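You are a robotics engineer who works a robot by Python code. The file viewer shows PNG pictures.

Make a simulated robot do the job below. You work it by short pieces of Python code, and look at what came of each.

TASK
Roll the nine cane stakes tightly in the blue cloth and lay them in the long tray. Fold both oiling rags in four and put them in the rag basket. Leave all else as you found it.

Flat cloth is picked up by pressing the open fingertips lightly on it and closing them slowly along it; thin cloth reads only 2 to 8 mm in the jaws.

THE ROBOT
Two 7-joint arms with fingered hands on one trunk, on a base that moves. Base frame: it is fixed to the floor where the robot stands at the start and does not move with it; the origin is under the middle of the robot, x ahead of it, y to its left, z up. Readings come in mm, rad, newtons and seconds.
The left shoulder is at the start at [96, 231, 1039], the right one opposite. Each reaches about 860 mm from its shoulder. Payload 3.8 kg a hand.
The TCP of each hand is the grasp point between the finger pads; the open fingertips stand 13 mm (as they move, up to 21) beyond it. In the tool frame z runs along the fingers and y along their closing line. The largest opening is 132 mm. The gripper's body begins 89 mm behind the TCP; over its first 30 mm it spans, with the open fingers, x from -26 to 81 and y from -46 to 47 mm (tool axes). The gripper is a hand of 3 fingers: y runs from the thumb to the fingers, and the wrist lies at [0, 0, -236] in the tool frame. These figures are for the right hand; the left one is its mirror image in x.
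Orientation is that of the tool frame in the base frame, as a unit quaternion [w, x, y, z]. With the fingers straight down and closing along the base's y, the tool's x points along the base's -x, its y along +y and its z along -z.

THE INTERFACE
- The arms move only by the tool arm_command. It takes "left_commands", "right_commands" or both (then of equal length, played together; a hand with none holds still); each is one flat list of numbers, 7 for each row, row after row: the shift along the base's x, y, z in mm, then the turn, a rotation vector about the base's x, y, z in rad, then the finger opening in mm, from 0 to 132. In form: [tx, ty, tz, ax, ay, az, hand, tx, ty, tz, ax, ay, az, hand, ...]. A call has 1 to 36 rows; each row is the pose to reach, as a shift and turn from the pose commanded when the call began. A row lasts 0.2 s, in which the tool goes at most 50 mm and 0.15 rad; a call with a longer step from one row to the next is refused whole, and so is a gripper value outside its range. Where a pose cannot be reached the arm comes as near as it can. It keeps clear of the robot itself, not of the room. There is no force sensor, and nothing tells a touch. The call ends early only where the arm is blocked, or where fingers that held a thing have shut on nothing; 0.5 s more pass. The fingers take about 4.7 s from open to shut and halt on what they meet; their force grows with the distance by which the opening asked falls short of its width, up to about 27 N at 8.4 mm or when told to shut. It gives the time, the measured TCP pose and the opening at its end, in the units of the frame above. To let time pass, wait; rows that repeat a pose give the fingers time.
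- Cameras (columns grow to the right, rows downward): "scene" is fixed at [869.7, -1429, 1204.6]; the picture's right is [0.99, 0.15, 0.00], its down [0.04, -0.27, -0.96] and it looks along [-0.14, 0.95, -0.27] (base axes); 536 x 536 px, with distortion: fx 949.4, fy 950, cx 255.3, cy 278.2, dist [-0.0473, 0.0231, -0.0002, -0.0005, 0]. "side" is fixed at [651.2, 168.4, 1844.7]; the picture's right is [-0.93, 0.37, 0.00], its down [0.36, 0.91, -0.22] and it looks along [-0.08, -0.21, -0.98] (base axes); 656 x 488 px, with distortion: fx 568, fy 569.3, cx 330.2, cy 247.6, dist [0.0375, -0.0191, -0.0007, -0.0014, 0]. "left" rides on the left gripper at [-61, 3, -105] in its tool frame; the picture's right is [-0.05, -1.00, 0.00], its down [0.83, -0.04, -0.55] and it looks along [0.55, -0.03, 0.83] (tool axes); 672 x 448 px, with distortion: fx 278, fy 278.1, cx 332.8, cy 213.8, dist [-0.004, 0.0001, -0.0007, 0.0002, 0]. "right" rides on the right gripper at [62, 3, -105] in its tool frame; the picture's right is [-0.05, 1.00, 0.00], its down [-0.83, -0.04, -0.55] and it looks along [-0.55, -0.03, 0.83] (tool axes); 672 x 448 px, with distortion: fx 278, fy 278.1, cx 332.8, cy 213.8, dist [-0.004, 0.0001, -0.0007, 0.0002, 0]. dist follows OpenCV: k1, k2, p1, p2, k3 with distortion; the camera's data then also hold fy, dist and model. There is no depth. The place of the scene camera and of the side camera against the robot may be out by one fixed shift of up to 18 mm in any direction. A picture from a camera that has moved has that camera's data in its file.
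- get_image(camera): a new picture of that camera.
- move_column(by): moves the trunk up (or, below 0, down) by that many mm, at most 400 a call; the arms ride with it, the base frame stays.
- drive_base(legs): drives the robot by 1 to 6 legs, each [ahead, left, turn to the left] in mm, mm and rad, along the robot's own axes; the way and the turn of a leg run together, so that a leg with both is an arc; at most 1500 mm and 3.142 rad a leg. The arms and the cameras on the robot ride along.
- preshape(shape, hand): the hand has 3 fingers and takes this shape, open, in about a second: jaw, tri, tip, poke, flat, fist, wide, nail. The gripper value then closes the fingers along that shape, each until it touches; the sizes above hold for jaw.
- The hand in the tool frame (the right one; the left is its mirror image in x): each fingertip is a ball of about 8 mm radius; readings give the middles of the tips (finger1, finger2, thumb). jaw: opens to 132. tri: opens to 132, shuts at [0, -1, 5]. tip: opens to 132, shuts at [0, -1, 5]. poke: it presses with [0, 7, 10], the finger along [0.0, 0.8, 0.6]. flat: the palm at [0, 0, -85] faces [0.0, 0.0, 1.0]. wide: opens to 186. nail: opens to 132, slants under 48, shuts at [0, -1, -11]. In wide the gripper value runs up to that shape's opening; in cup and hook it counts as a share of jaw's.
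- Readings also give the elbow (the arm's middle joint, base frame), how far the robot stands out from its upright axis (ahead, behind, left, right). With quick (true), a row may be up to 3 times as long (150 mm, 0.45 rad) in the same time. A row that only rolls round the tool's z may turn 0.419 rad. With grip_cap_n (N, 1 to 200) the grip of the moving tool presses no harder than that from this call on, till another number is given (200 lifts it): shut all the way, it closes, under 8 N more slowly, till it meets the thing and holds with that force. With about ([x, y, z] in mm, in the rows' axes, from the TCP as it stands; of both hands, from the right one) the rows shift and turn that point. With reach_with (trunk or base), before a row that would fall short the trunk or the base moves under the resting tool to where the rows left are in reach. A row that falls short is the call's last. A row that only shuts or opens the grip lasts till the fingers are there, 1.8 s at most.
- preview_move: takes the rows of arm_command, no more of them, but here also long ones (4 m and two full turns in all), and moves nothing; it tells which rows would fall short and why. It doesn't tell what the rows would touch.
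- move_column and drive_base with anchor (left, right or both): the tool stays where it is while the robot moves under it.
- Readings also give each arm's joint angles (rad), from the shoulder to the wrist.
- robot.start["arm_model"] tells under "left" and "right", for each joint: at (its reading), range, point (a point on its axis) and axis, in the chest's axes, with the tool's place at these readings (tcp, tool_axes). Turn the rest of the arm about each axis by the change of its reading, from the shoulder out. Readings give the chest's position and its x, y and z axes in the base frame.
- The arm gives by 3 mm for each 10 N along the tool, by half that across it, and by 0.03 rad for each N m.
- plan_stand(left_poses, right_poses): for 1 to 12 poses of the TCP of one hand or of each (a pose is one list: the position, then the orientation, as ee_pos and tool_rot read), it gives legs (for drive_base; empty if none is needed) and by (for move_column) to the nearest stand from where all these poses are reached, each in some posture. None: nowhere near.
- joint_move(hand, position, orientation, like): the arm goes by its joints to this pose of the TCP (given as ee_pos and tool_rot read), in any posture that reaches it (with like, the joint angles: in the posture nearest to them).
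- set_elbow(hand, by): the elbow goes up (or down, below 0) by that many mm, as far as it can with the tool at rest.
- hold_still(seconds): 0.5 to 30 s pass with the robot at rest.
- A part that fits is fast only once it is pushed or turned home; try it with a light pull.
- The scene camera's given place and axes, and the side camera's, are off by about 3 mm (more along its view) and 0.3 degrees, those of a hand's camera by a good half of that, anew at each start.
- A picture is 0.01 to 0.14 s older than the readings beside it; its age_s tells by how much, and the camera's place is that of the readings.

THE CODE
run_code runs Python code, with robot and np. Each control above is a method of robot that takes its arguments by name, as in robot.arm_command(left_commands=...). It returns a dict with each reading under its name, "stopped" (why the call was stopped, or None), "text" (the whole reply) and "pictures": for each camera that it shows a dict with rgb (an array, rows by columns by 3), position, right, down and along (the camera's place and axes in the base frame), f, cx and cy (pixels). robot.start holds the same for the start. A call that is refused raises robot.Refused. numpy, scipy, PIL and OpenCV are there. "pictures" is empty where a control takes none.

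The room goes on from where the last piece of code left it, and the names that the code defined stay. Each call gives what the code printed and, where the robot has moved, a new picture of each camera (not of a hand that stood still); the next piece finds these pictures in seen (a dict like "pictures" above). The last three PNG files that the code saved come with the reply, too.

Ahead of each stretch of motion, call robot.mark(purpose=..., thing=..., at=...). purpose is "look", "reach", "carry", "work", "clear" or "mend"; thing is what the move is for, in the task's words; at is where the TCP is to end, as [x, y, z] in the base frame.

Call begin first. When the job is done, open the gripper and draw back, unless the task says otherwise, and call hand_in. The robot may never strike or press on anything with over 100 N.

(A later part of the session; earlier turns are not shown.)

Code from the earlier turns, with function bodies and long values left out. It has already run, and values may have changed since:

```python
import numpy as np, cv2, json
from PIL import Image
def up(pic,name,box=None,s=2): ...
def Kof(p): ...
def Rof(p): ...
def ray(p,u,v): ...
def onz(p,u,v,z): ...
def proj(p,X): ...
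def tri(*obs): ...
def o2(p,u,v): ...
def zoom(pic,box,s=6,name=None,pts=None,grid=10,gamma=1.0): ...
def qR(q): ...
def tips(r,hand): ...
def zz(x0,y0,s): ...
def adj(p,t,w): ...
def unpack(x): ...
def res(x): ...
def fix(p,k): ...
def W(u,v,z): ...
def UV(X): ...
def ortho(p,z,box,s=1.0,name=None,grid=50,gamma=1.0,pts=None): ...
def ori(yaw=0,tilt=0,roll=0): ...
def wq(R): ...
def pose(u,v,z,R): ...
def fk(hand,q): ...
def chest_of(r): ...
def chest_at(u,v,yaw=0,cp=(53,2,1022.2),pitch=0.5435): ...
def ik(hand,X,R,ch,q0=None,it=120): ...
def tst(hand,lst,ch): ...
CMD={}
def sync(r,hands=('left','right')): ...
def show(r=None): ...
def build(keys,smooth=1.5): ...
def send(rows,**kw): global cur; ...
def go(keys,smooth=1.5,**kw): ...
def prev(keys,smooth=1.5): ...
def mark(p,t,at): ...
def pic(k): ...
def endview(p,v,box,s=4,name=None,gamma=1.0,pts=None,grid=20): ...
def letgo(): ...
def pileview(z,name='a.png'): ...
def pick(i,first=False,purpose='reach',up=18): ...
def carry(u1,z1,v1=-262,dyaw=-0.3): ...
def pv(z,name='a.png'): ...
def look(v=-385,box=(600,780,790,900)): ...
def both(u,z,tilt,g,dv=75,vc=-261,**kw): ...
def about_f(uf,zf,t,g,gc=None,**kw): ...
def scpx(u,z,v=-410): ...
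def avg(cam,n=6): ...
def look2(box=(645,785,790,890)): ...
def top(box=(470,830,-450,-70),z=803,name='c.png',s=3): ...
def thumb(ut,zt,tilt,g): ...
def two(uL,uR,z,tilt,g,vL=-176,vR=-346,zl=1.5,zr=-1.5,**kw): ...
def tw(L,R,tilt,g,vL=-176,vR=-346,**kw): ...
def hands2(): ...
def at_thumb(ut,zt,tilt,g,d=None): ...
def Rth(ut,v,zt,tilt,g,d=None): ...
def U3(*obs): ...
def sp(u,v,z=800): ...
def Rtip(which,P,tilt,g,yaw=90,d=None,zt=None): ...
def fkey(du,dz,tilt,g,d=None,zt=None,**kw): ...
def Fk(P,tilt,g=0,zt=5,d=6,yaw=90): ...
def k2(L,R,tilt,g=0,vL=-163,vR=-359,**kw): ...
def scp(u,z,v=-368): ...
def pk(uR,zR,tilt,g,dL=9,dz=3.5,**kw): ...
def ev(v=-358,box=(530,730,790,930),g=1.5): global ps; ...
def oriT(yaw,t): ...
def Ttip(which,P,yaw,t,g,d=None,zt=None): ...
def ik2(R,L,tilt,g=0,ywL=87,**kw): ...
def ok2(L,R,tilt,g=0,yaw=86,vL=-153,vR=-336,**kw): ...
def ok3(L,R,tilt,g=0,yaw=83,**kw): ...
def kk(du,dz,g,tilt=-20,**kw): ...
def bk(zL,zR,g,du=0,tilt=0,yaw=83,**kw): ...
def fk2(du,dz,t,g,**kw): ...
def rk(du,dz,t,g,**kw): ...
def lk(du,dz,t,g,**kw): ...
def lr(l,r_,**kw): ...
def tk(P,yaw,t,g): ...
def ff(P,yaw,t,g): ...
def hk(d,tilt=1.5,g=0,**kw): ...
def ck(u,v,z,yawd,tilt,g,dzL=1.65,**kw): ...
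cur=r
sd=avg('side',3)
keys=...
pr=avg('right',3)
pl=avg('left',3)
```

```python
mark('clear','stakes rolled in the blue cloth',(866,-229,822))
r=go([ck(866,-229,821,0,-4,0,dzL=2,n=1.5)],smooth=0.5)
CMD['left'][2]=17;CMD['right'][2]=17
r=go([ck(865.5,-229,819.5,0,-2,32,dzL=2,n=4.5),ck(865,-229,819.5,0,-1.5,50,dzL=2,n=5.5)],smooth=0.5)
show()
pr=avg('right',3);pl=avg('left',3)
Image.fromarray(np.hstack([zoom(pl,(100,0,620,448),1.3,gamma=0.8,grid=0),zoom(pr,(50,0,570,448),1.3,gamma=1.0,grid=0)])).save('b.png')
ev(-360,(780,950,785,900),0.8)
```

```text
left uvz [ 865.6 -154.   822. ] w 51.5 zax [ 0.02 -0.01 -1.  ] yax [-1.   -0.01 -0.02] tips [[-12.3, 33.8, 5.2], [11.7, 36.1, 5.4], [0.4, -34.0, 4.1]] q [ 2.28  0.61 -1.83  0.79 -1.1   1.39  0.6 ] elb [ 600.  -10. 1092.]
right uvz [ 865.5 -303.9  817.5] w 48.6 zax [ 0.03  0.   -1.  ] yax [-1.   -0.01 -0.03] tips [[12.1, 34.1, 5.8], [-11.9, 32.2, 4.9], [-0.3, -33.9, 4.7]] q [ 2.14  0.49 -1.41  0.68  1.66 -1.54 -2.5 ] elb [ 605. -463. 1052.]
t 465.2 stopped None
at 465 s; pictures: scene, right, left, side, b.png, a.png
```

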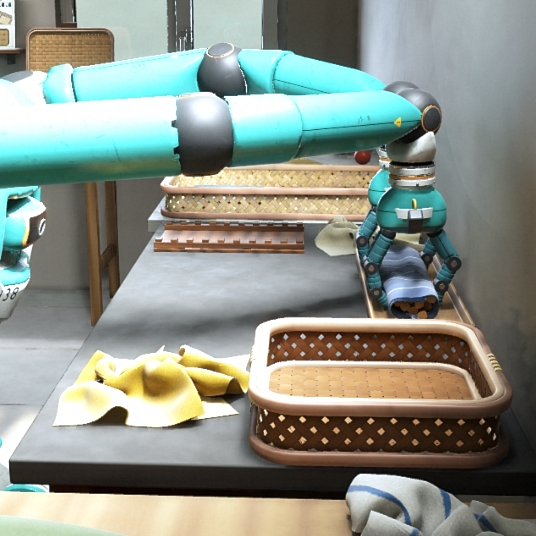

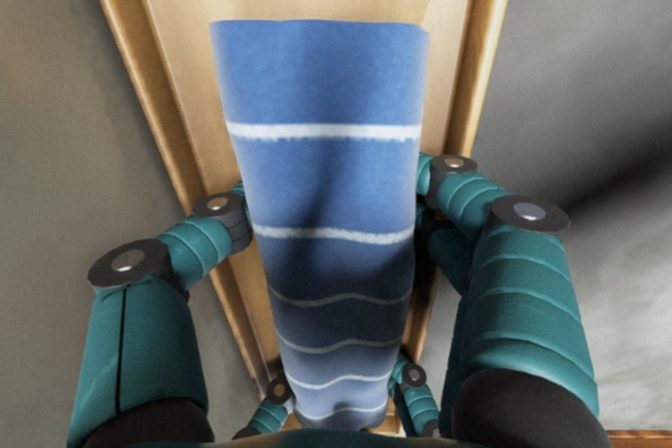

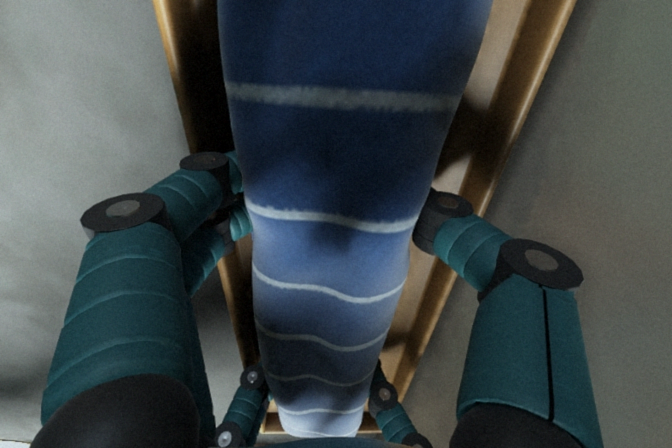

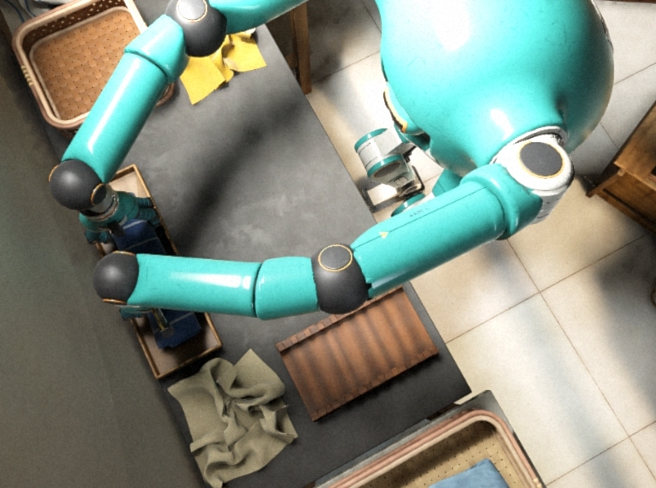

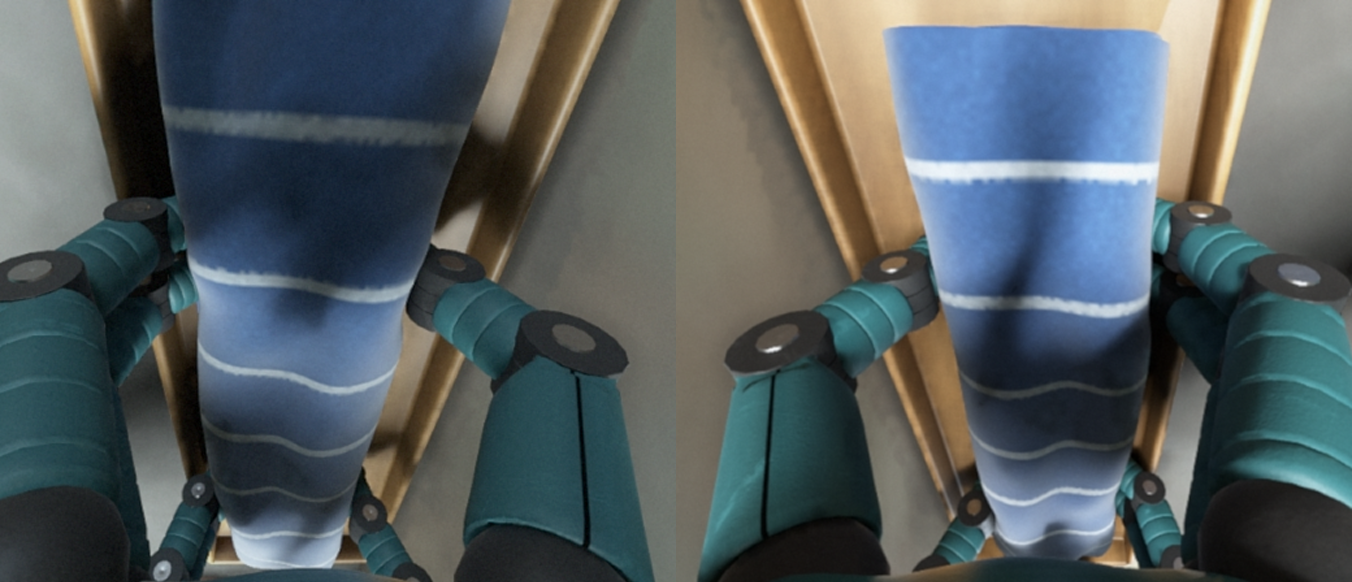

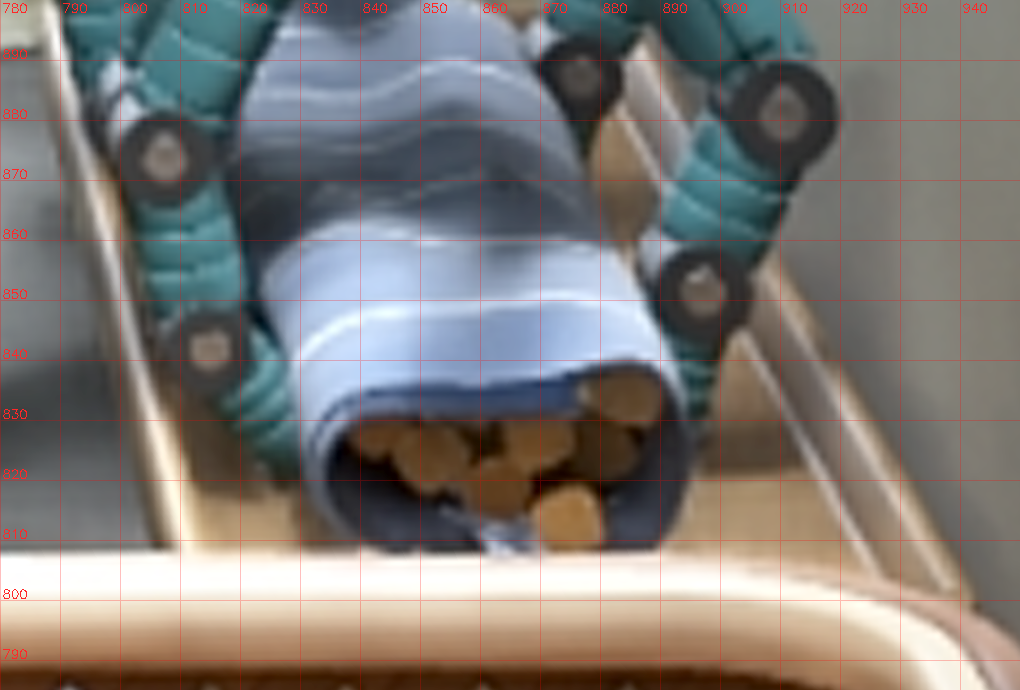

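```python
r=go([ck(866,-229,819.5,0,-1.5,70,dzL=2,n=6)],smooth=0.5)
show()
pr=avg('right',3);pl=avg('left',3)
Image.fromarray(np.hstack([zoom(pl,(100,0,620,448),1.3,gamma=0.8,grid=0),zoom(pr,(50,0,570,448),1.3,gamma=1.0,grid=0)])).save('b.png')
ev(-360,(780,950,785,900),0.7)
A=ortho(pl,818,(800,940,-240,-60),3.6,None,grid=10,gamma=0.6);B=ortho(pr,818,(800,940,-400,-220),3.6,None,grid=10,gamma=0.8)
Image.fromarray(np.hstack([A,B])).save('c.png')
```

```text
left uvz [ 866.1 -153.8  822.3] w 69.8 zax [ 0.02 -0.   -1.  ] yax [-1.   -0.01 -0.02] tips [[-12.0, 42.4, 4.7], [12.7, 45.1, 4.5], [0.0, -44.8, 3.7]] q [ 2.28  0.6  -1.83  0.78 -1.1   1.39  0.6 ] elb [ 600.  -10. 1092.]
right uvz [ 866.5 -304.1  817.5] w 69.8 zax [ 0.03  0.   -1.  ] yax [-1.   -0.01 -0.03] tips [[12.5, 41.7, 5.2], [-12.0, 43.1, 5.0], [-1.3, -43.7, 4.0]] q [ 2.14  0.49 -1.41  0.67  1.66 -1.54 -2.5 ] elb [ 604. -462. 1052.]
t 467.8 stopped None
at 468 s; pictures: scene, right, left, side, b.png, a.png, c.png
```

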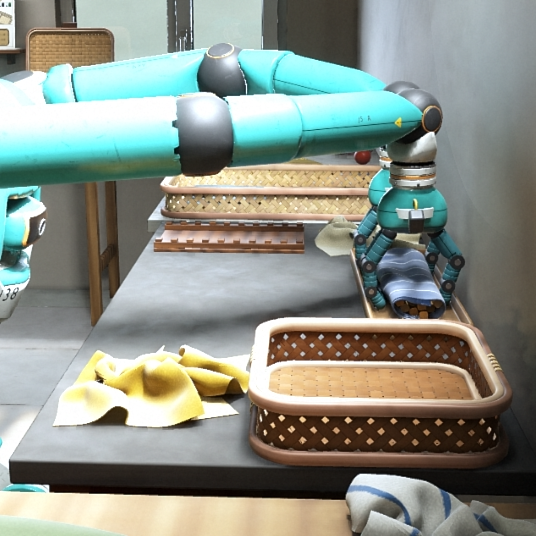

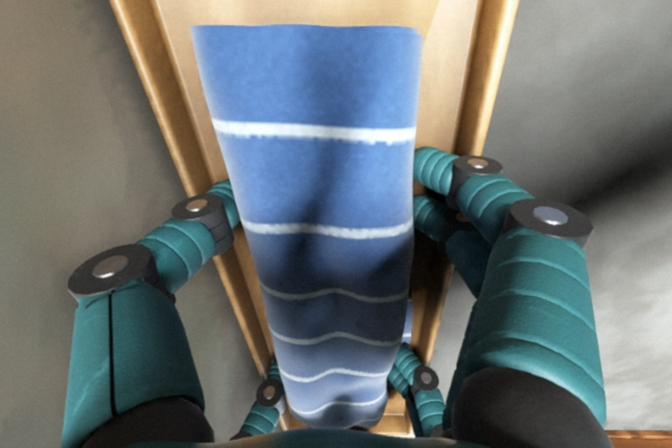

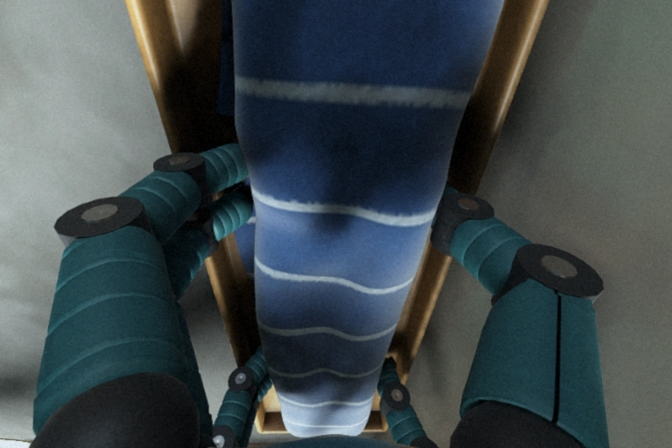

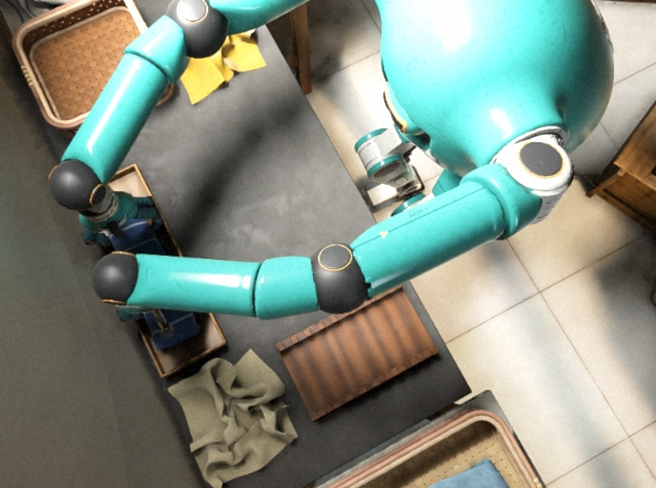

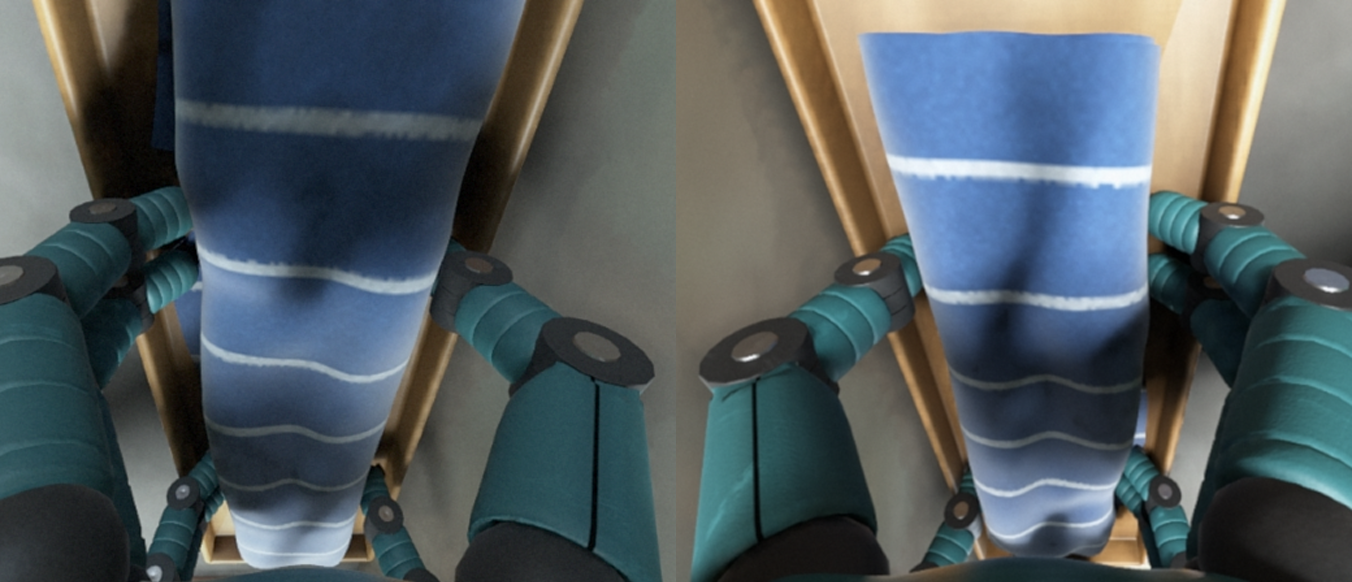

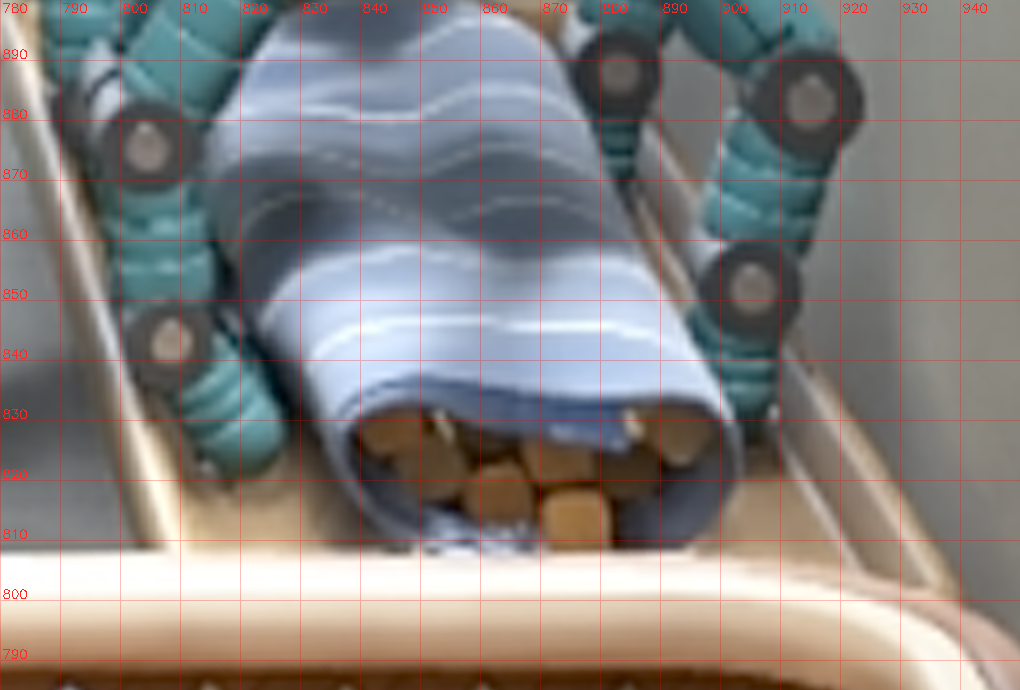

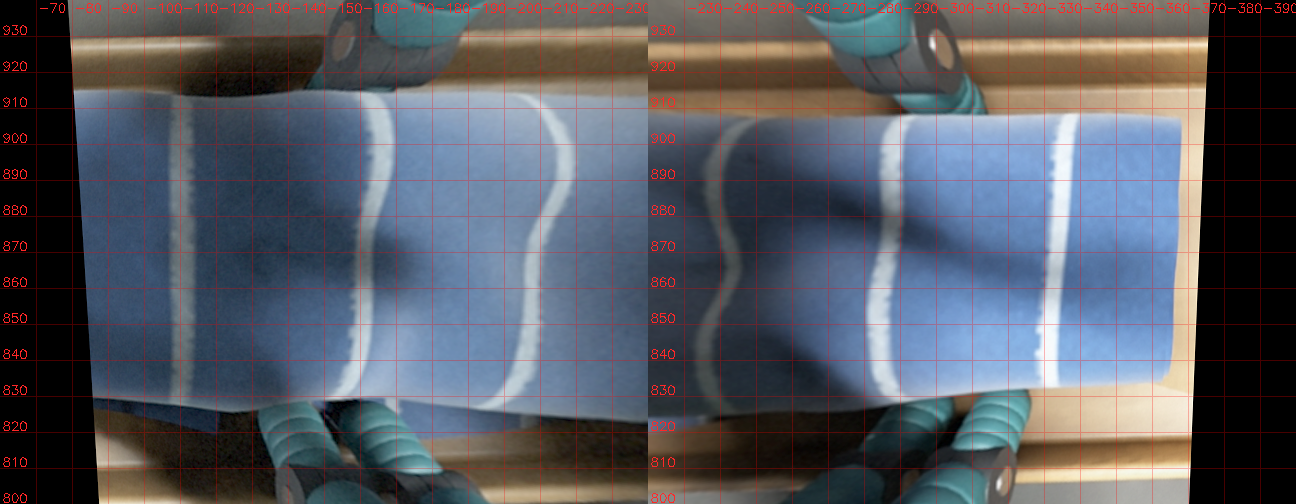

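```python
pl=avg('left',6);pr=avg('right',4)
A=zoom(pl,(140,0,300,330),3.2,gamma=0.4,grid=20);B=zoom(pr,(340,118,500,448),3.2,gamma=0.55,grid=20);C=zoom(pl,(400,0,560,330),3.2,gamma=0.45,grid=20)
Image.fromarray(np.hstack([A,B,C])).save('b.png')
top((780,960,-440,-20),815,s=3)
ev(-355,(820,920,795,860),0.55)
for hd in('left','right'): print(hd,[UV(x).round(1) for x in tips(cur,hd)])
```

```text
left [array([ 823.7, -142.2,  816.6]), array([ 821.2, -166.9,  816.8]), array([ 910.9, -153.4,  819.6])]
right [array([ 825.1, -317.1,  811.1]), array([ 823.4, -292.6,  811.3]), array([ 910.3, -302.2,  814.8])]
at 468 s; pictures: b.png, c.png, a.png
```

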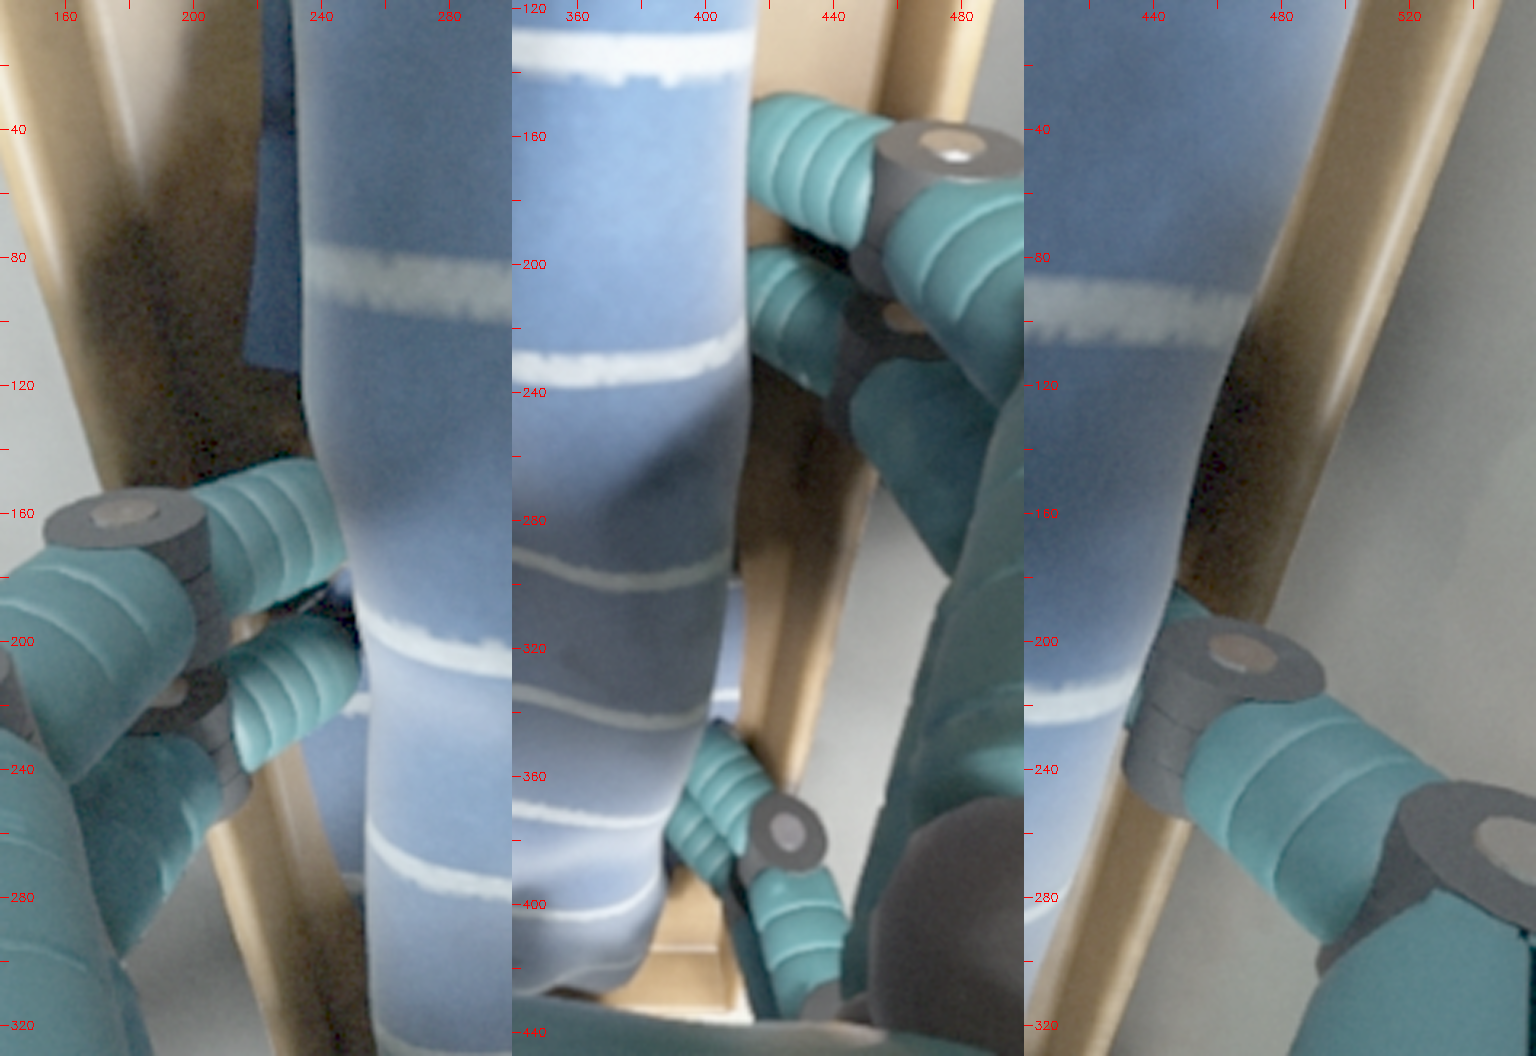

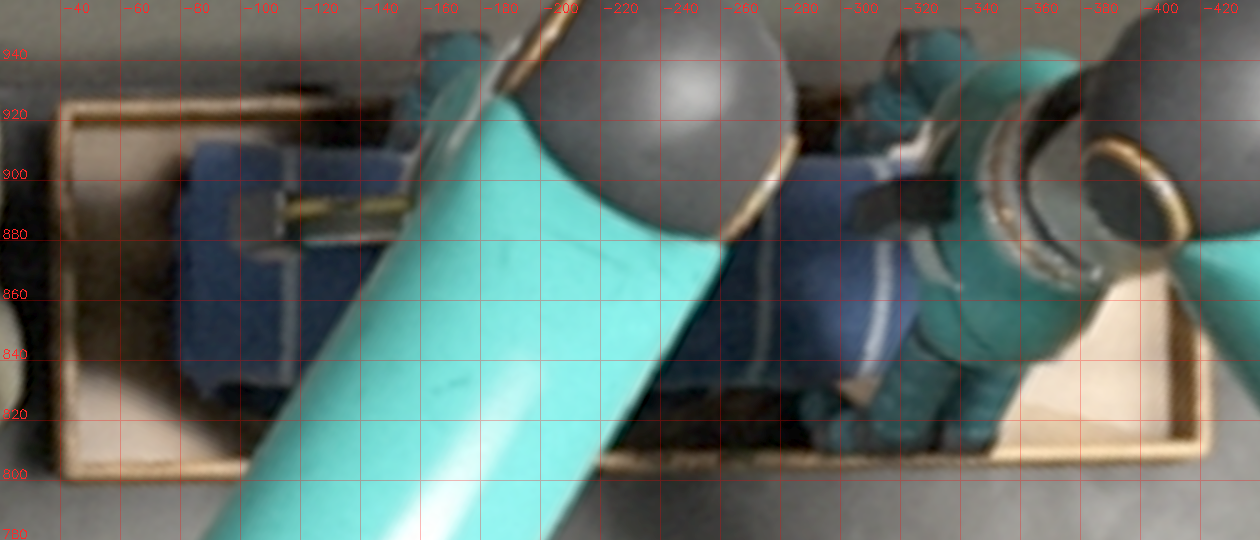

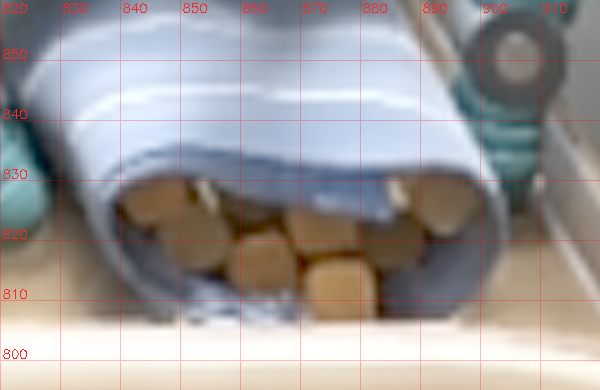

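```python
mark('mend','stakes rolled in the blue cloth (gather again)',(866,-229,820))
r=go([ck(868,-229,818.5,0,0.5,60,dzL=2,n=2.5),ck(869,-229,818.3,0,1,40,dzL=2,n=4.5),ck(869,-229,818.3,0,1,16,dzL=2,n=5)],smooth=0.5,grip_cap_n=12)
show()
pr=avg('right',3);pl=avg('left',3)
Image.fromarray(np.hstack([zoom(pl,(100,0,620,448),1.3,gamma=0.6,grid=0),zoom(pr,(50,0,570,448),1.3,gamma=0.9,grid=0)])).save('b.png')
ev(-360,(780,950,785,900),0.7)
```

```text
left uvz [ 868.7 -153.4  821.2] w 22.7 zax [-0.02 -0.   -1.  ] yax [-1.   -0.01  0.02] tips [[-12.2, 17.6, 4.2], [12.5, 16.5, 3.7], [0.0, -17.7, 2.7]] q [ 2.25  0.54 -1.82  0.64 -1.08  1.46  0.52] elb [ 602.  -29. 1080.]
right uvz [ 869.6 -304.7  817.1] w 25.9 zax [-0.02  0.   -1.  ] yax [-1.   -0.01  0.02] tips [[12.8, 17.5, 4.0], [-11.3, 18.1, 4.7], [-0.2, -17.7, 2.8]] q [ 2.16  0.38 -1.4   0.43  1.68 -1.6  -2.64] elb [ 601. -427. 1047.]
t 471.4 stopped None
at 472 s; pictures: scene, right, left, side, b.png, a.png
```

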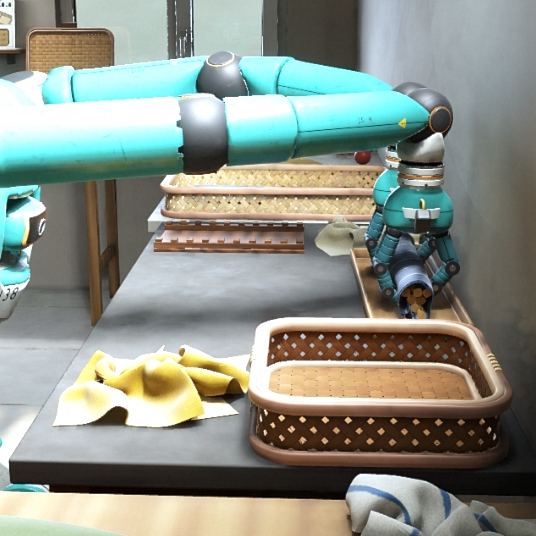

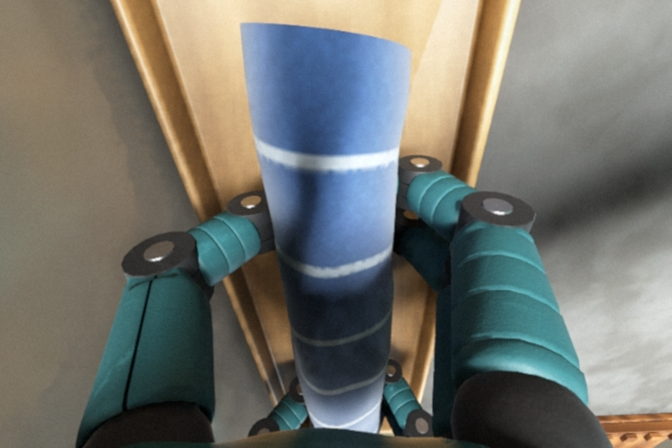

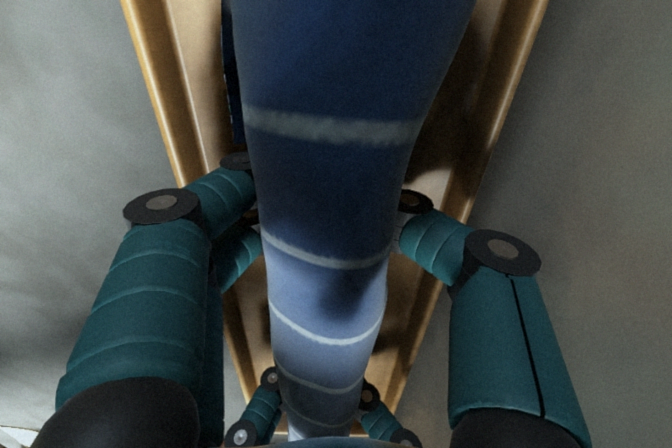

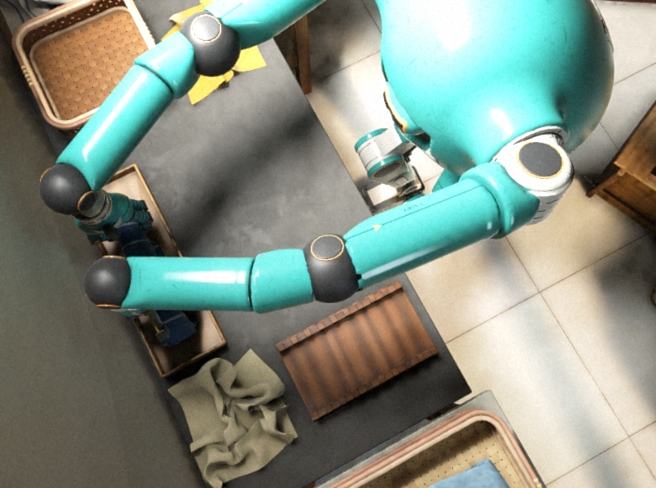

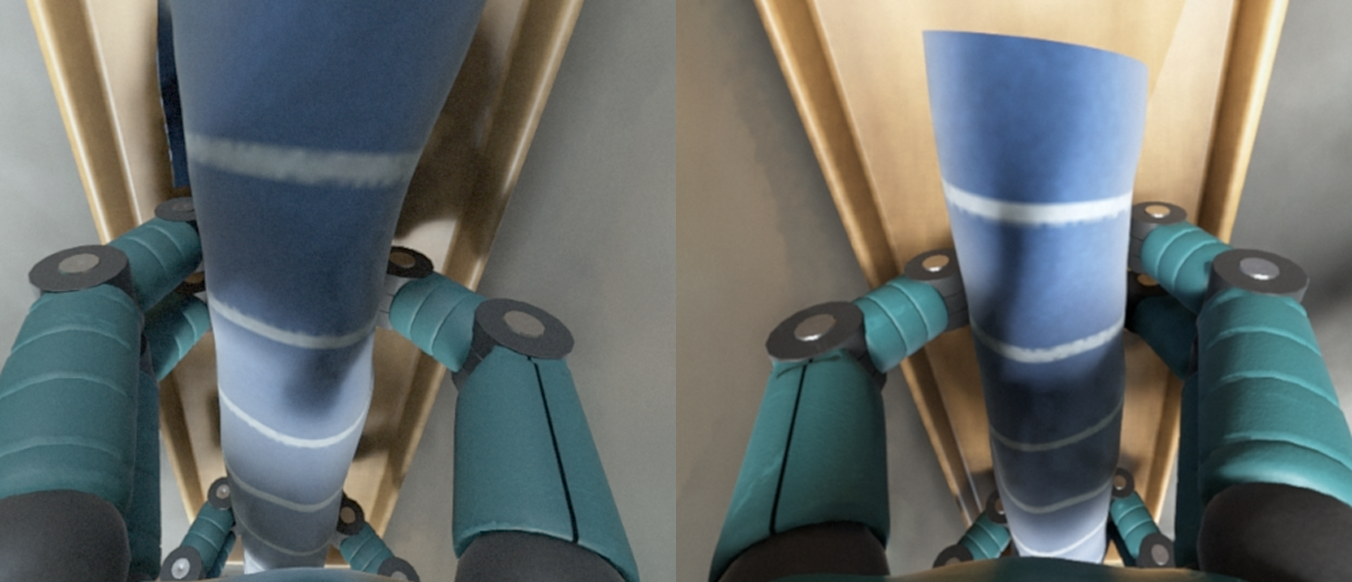

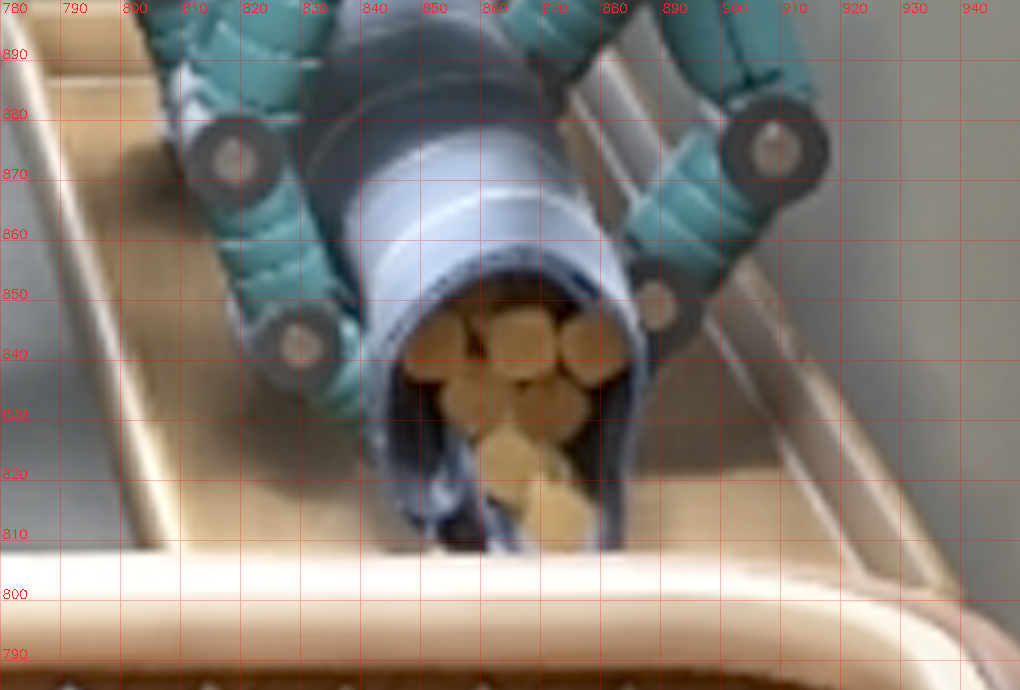

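```python
CMD['left'][2]=0;CMD['right'][2]=0
mark('mend','stakes rolled in the blue cloth (lay the tail under)',(858,-229,821))
r=go([ck(869,-229,830,0,-3,0,dzL=2,n=3),ck(878,-229,862,0,-22,0,dzL=2,n=3.5),ck(899,-229,862,0,-36,0,dzL=2,n=2.5)],smooth=1.2)
show()
pr=avg('right',3);pl=avg('left',3)
Image.fromarray(np.hstack([zoom(pl,(100,0,620,448),1.3,gamma=0.6,grid=0),zoom(pr,(50,0,570,448),1.3,gamma=0.9,grid=0)])).save('b.png')
ev(-360,(780,950,785,920),0.7)
```

```text
left uvz [ 899.4 -153.2  864. ] w 14.4 zax [ 0.59  0.01 -0.81] yax [-0.81 -0.01 -0.59] tips [[-11.5, 14.3, 5.8], [12.0, 15.1, 4.4], [-0.7, -13.0, 2.9]] q [ 2.5   0.83 -2.06  1.48 -1.7   0.85  1.31] elb [ 570.   49. 1166.]
right uvz [ 899.4 -304.3  860.1] w 16.2 zax [ 0.59  0.01 -0.81] yax [-0.81 -0.01 -0.59] tips [[12.1, 14.7, 4.7], [-12.1, 15.2, 5.0], [-0.2, -12.5, 2.7]] q [ 2.18  0.8  -1.52  1.42  1.16 -1.17 -1.91] elb [ 594. -555. 1082.]
t 475.0 stopped None
at 475 s; pictures: scene, right, left, side, b.png, a.png
```

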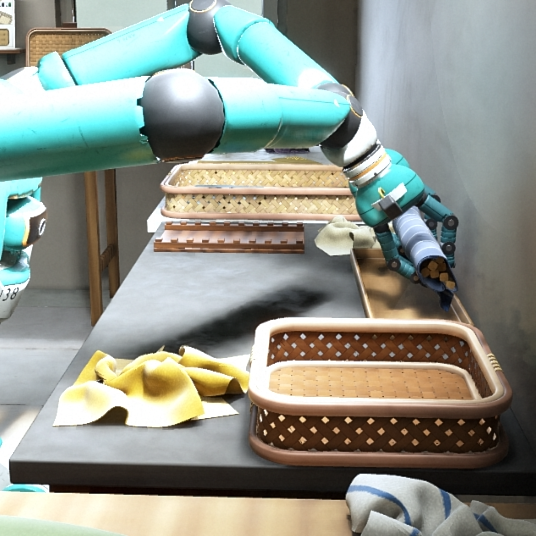

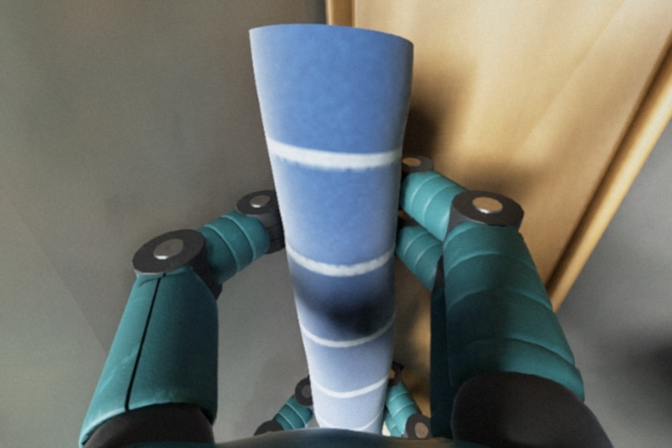

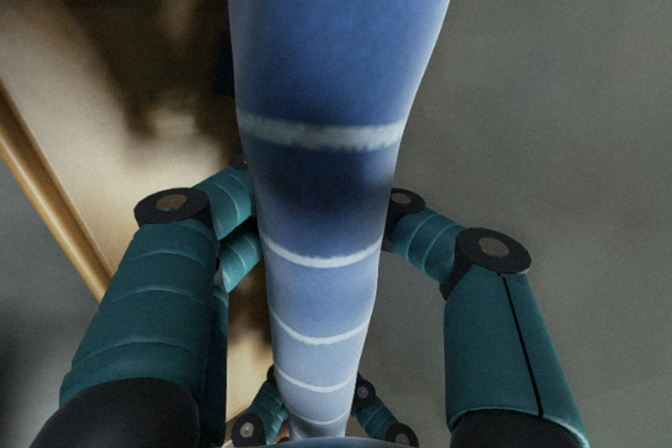

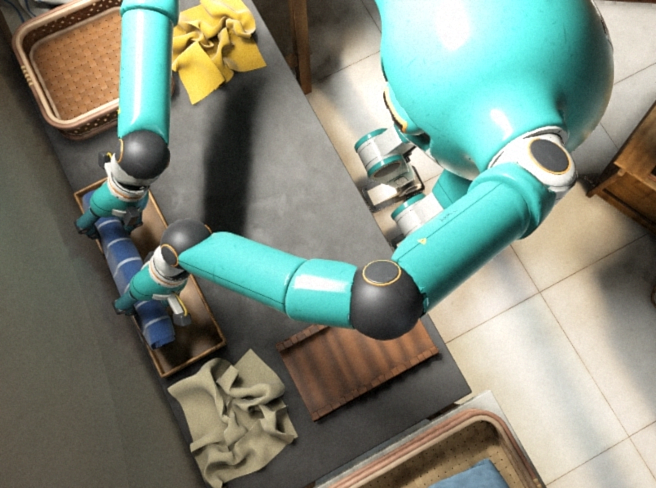

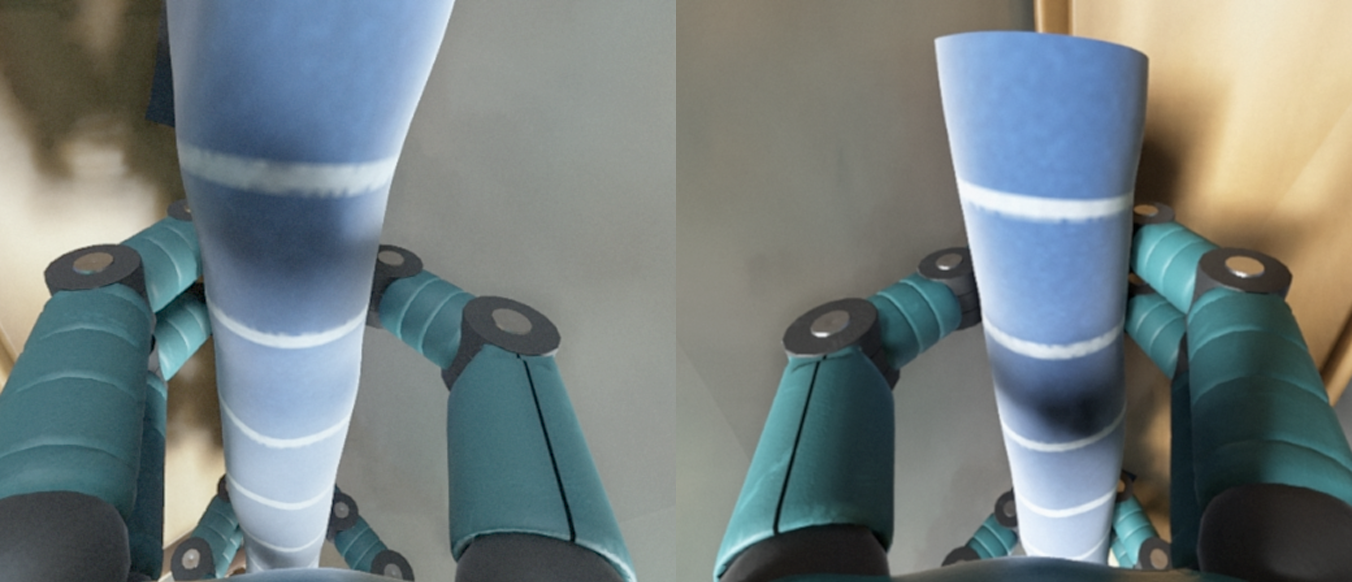

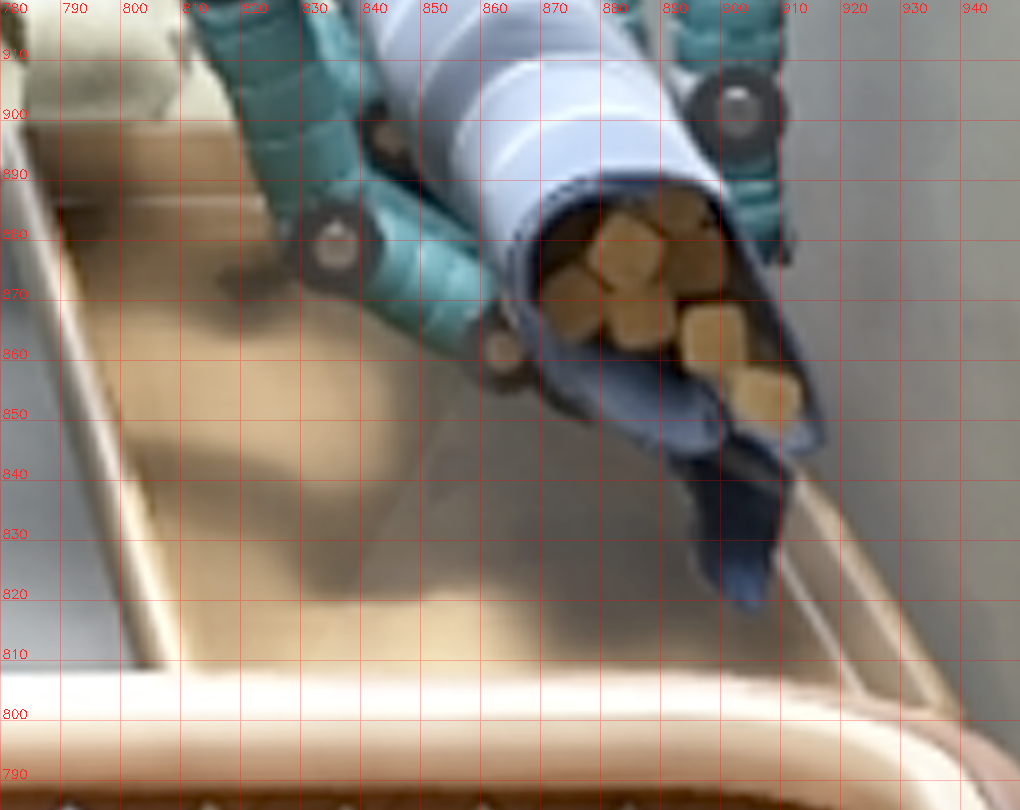

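```python
r=go([ck(899,-229,847,0,-36,0,dzL=2,n=2),ck(889,-229,839,0,-33,0,dzL=2,n=2),ck(875,-229,832,0,-25,0,dzL=2,n=2),ck(864,-229,826,0,-15,0,dzL=2,n=2),ck(859,-229,820.5,0,-7,0,dzL=2,n=2)],smooth=1.0)
show()
pr=avg('right',3);pl=avg('left',3)
Image.fromarray(np.hstack([zoom(pl,(100,0,620,448),1.3,gamma=0.6,grid=0),zoom(pr,(50,0,570,448),1.3,gamma=0.9,grid=0)])).save('b.png')
ev(-360,(780,950,785,900),0.7)
top((780,960,-440,-20),830,s=3)
```

```text
left uvz [ 858.8 -153.4  823.7] w 14.0 zax [ 0.12 -0.   -0.99] yax [-0.99 -0.01 -0.12] tips [[-11.5, 14.3, 5.8], [12.0, 15.1, 4.4], [-0.1, -14.4, 2.9]] q [ 2.34  0.71 -1.9   1.05 -1.14  1.23  0.75] elb [ 592.   18. 1117.]
right uvz [ 859.2 -304.1  820.6] w 15.8 zax [ 0.12  0.01 -0.99] yax [-0.99 -0.01 -0.12] tips [[12.1, 14.7, 4.7], [-12.1, 15.2, 5.0], [0.5, -14.2, 3.7]] q [ 2.14  0.61 -1.44  0.96  1.63 -1.45 -2.34] elb [ 604. -501. 1061.]
t 477.9 stopped None
at 478 s; pictures: scene, right, left, side, b.png, a.png, c.png
```

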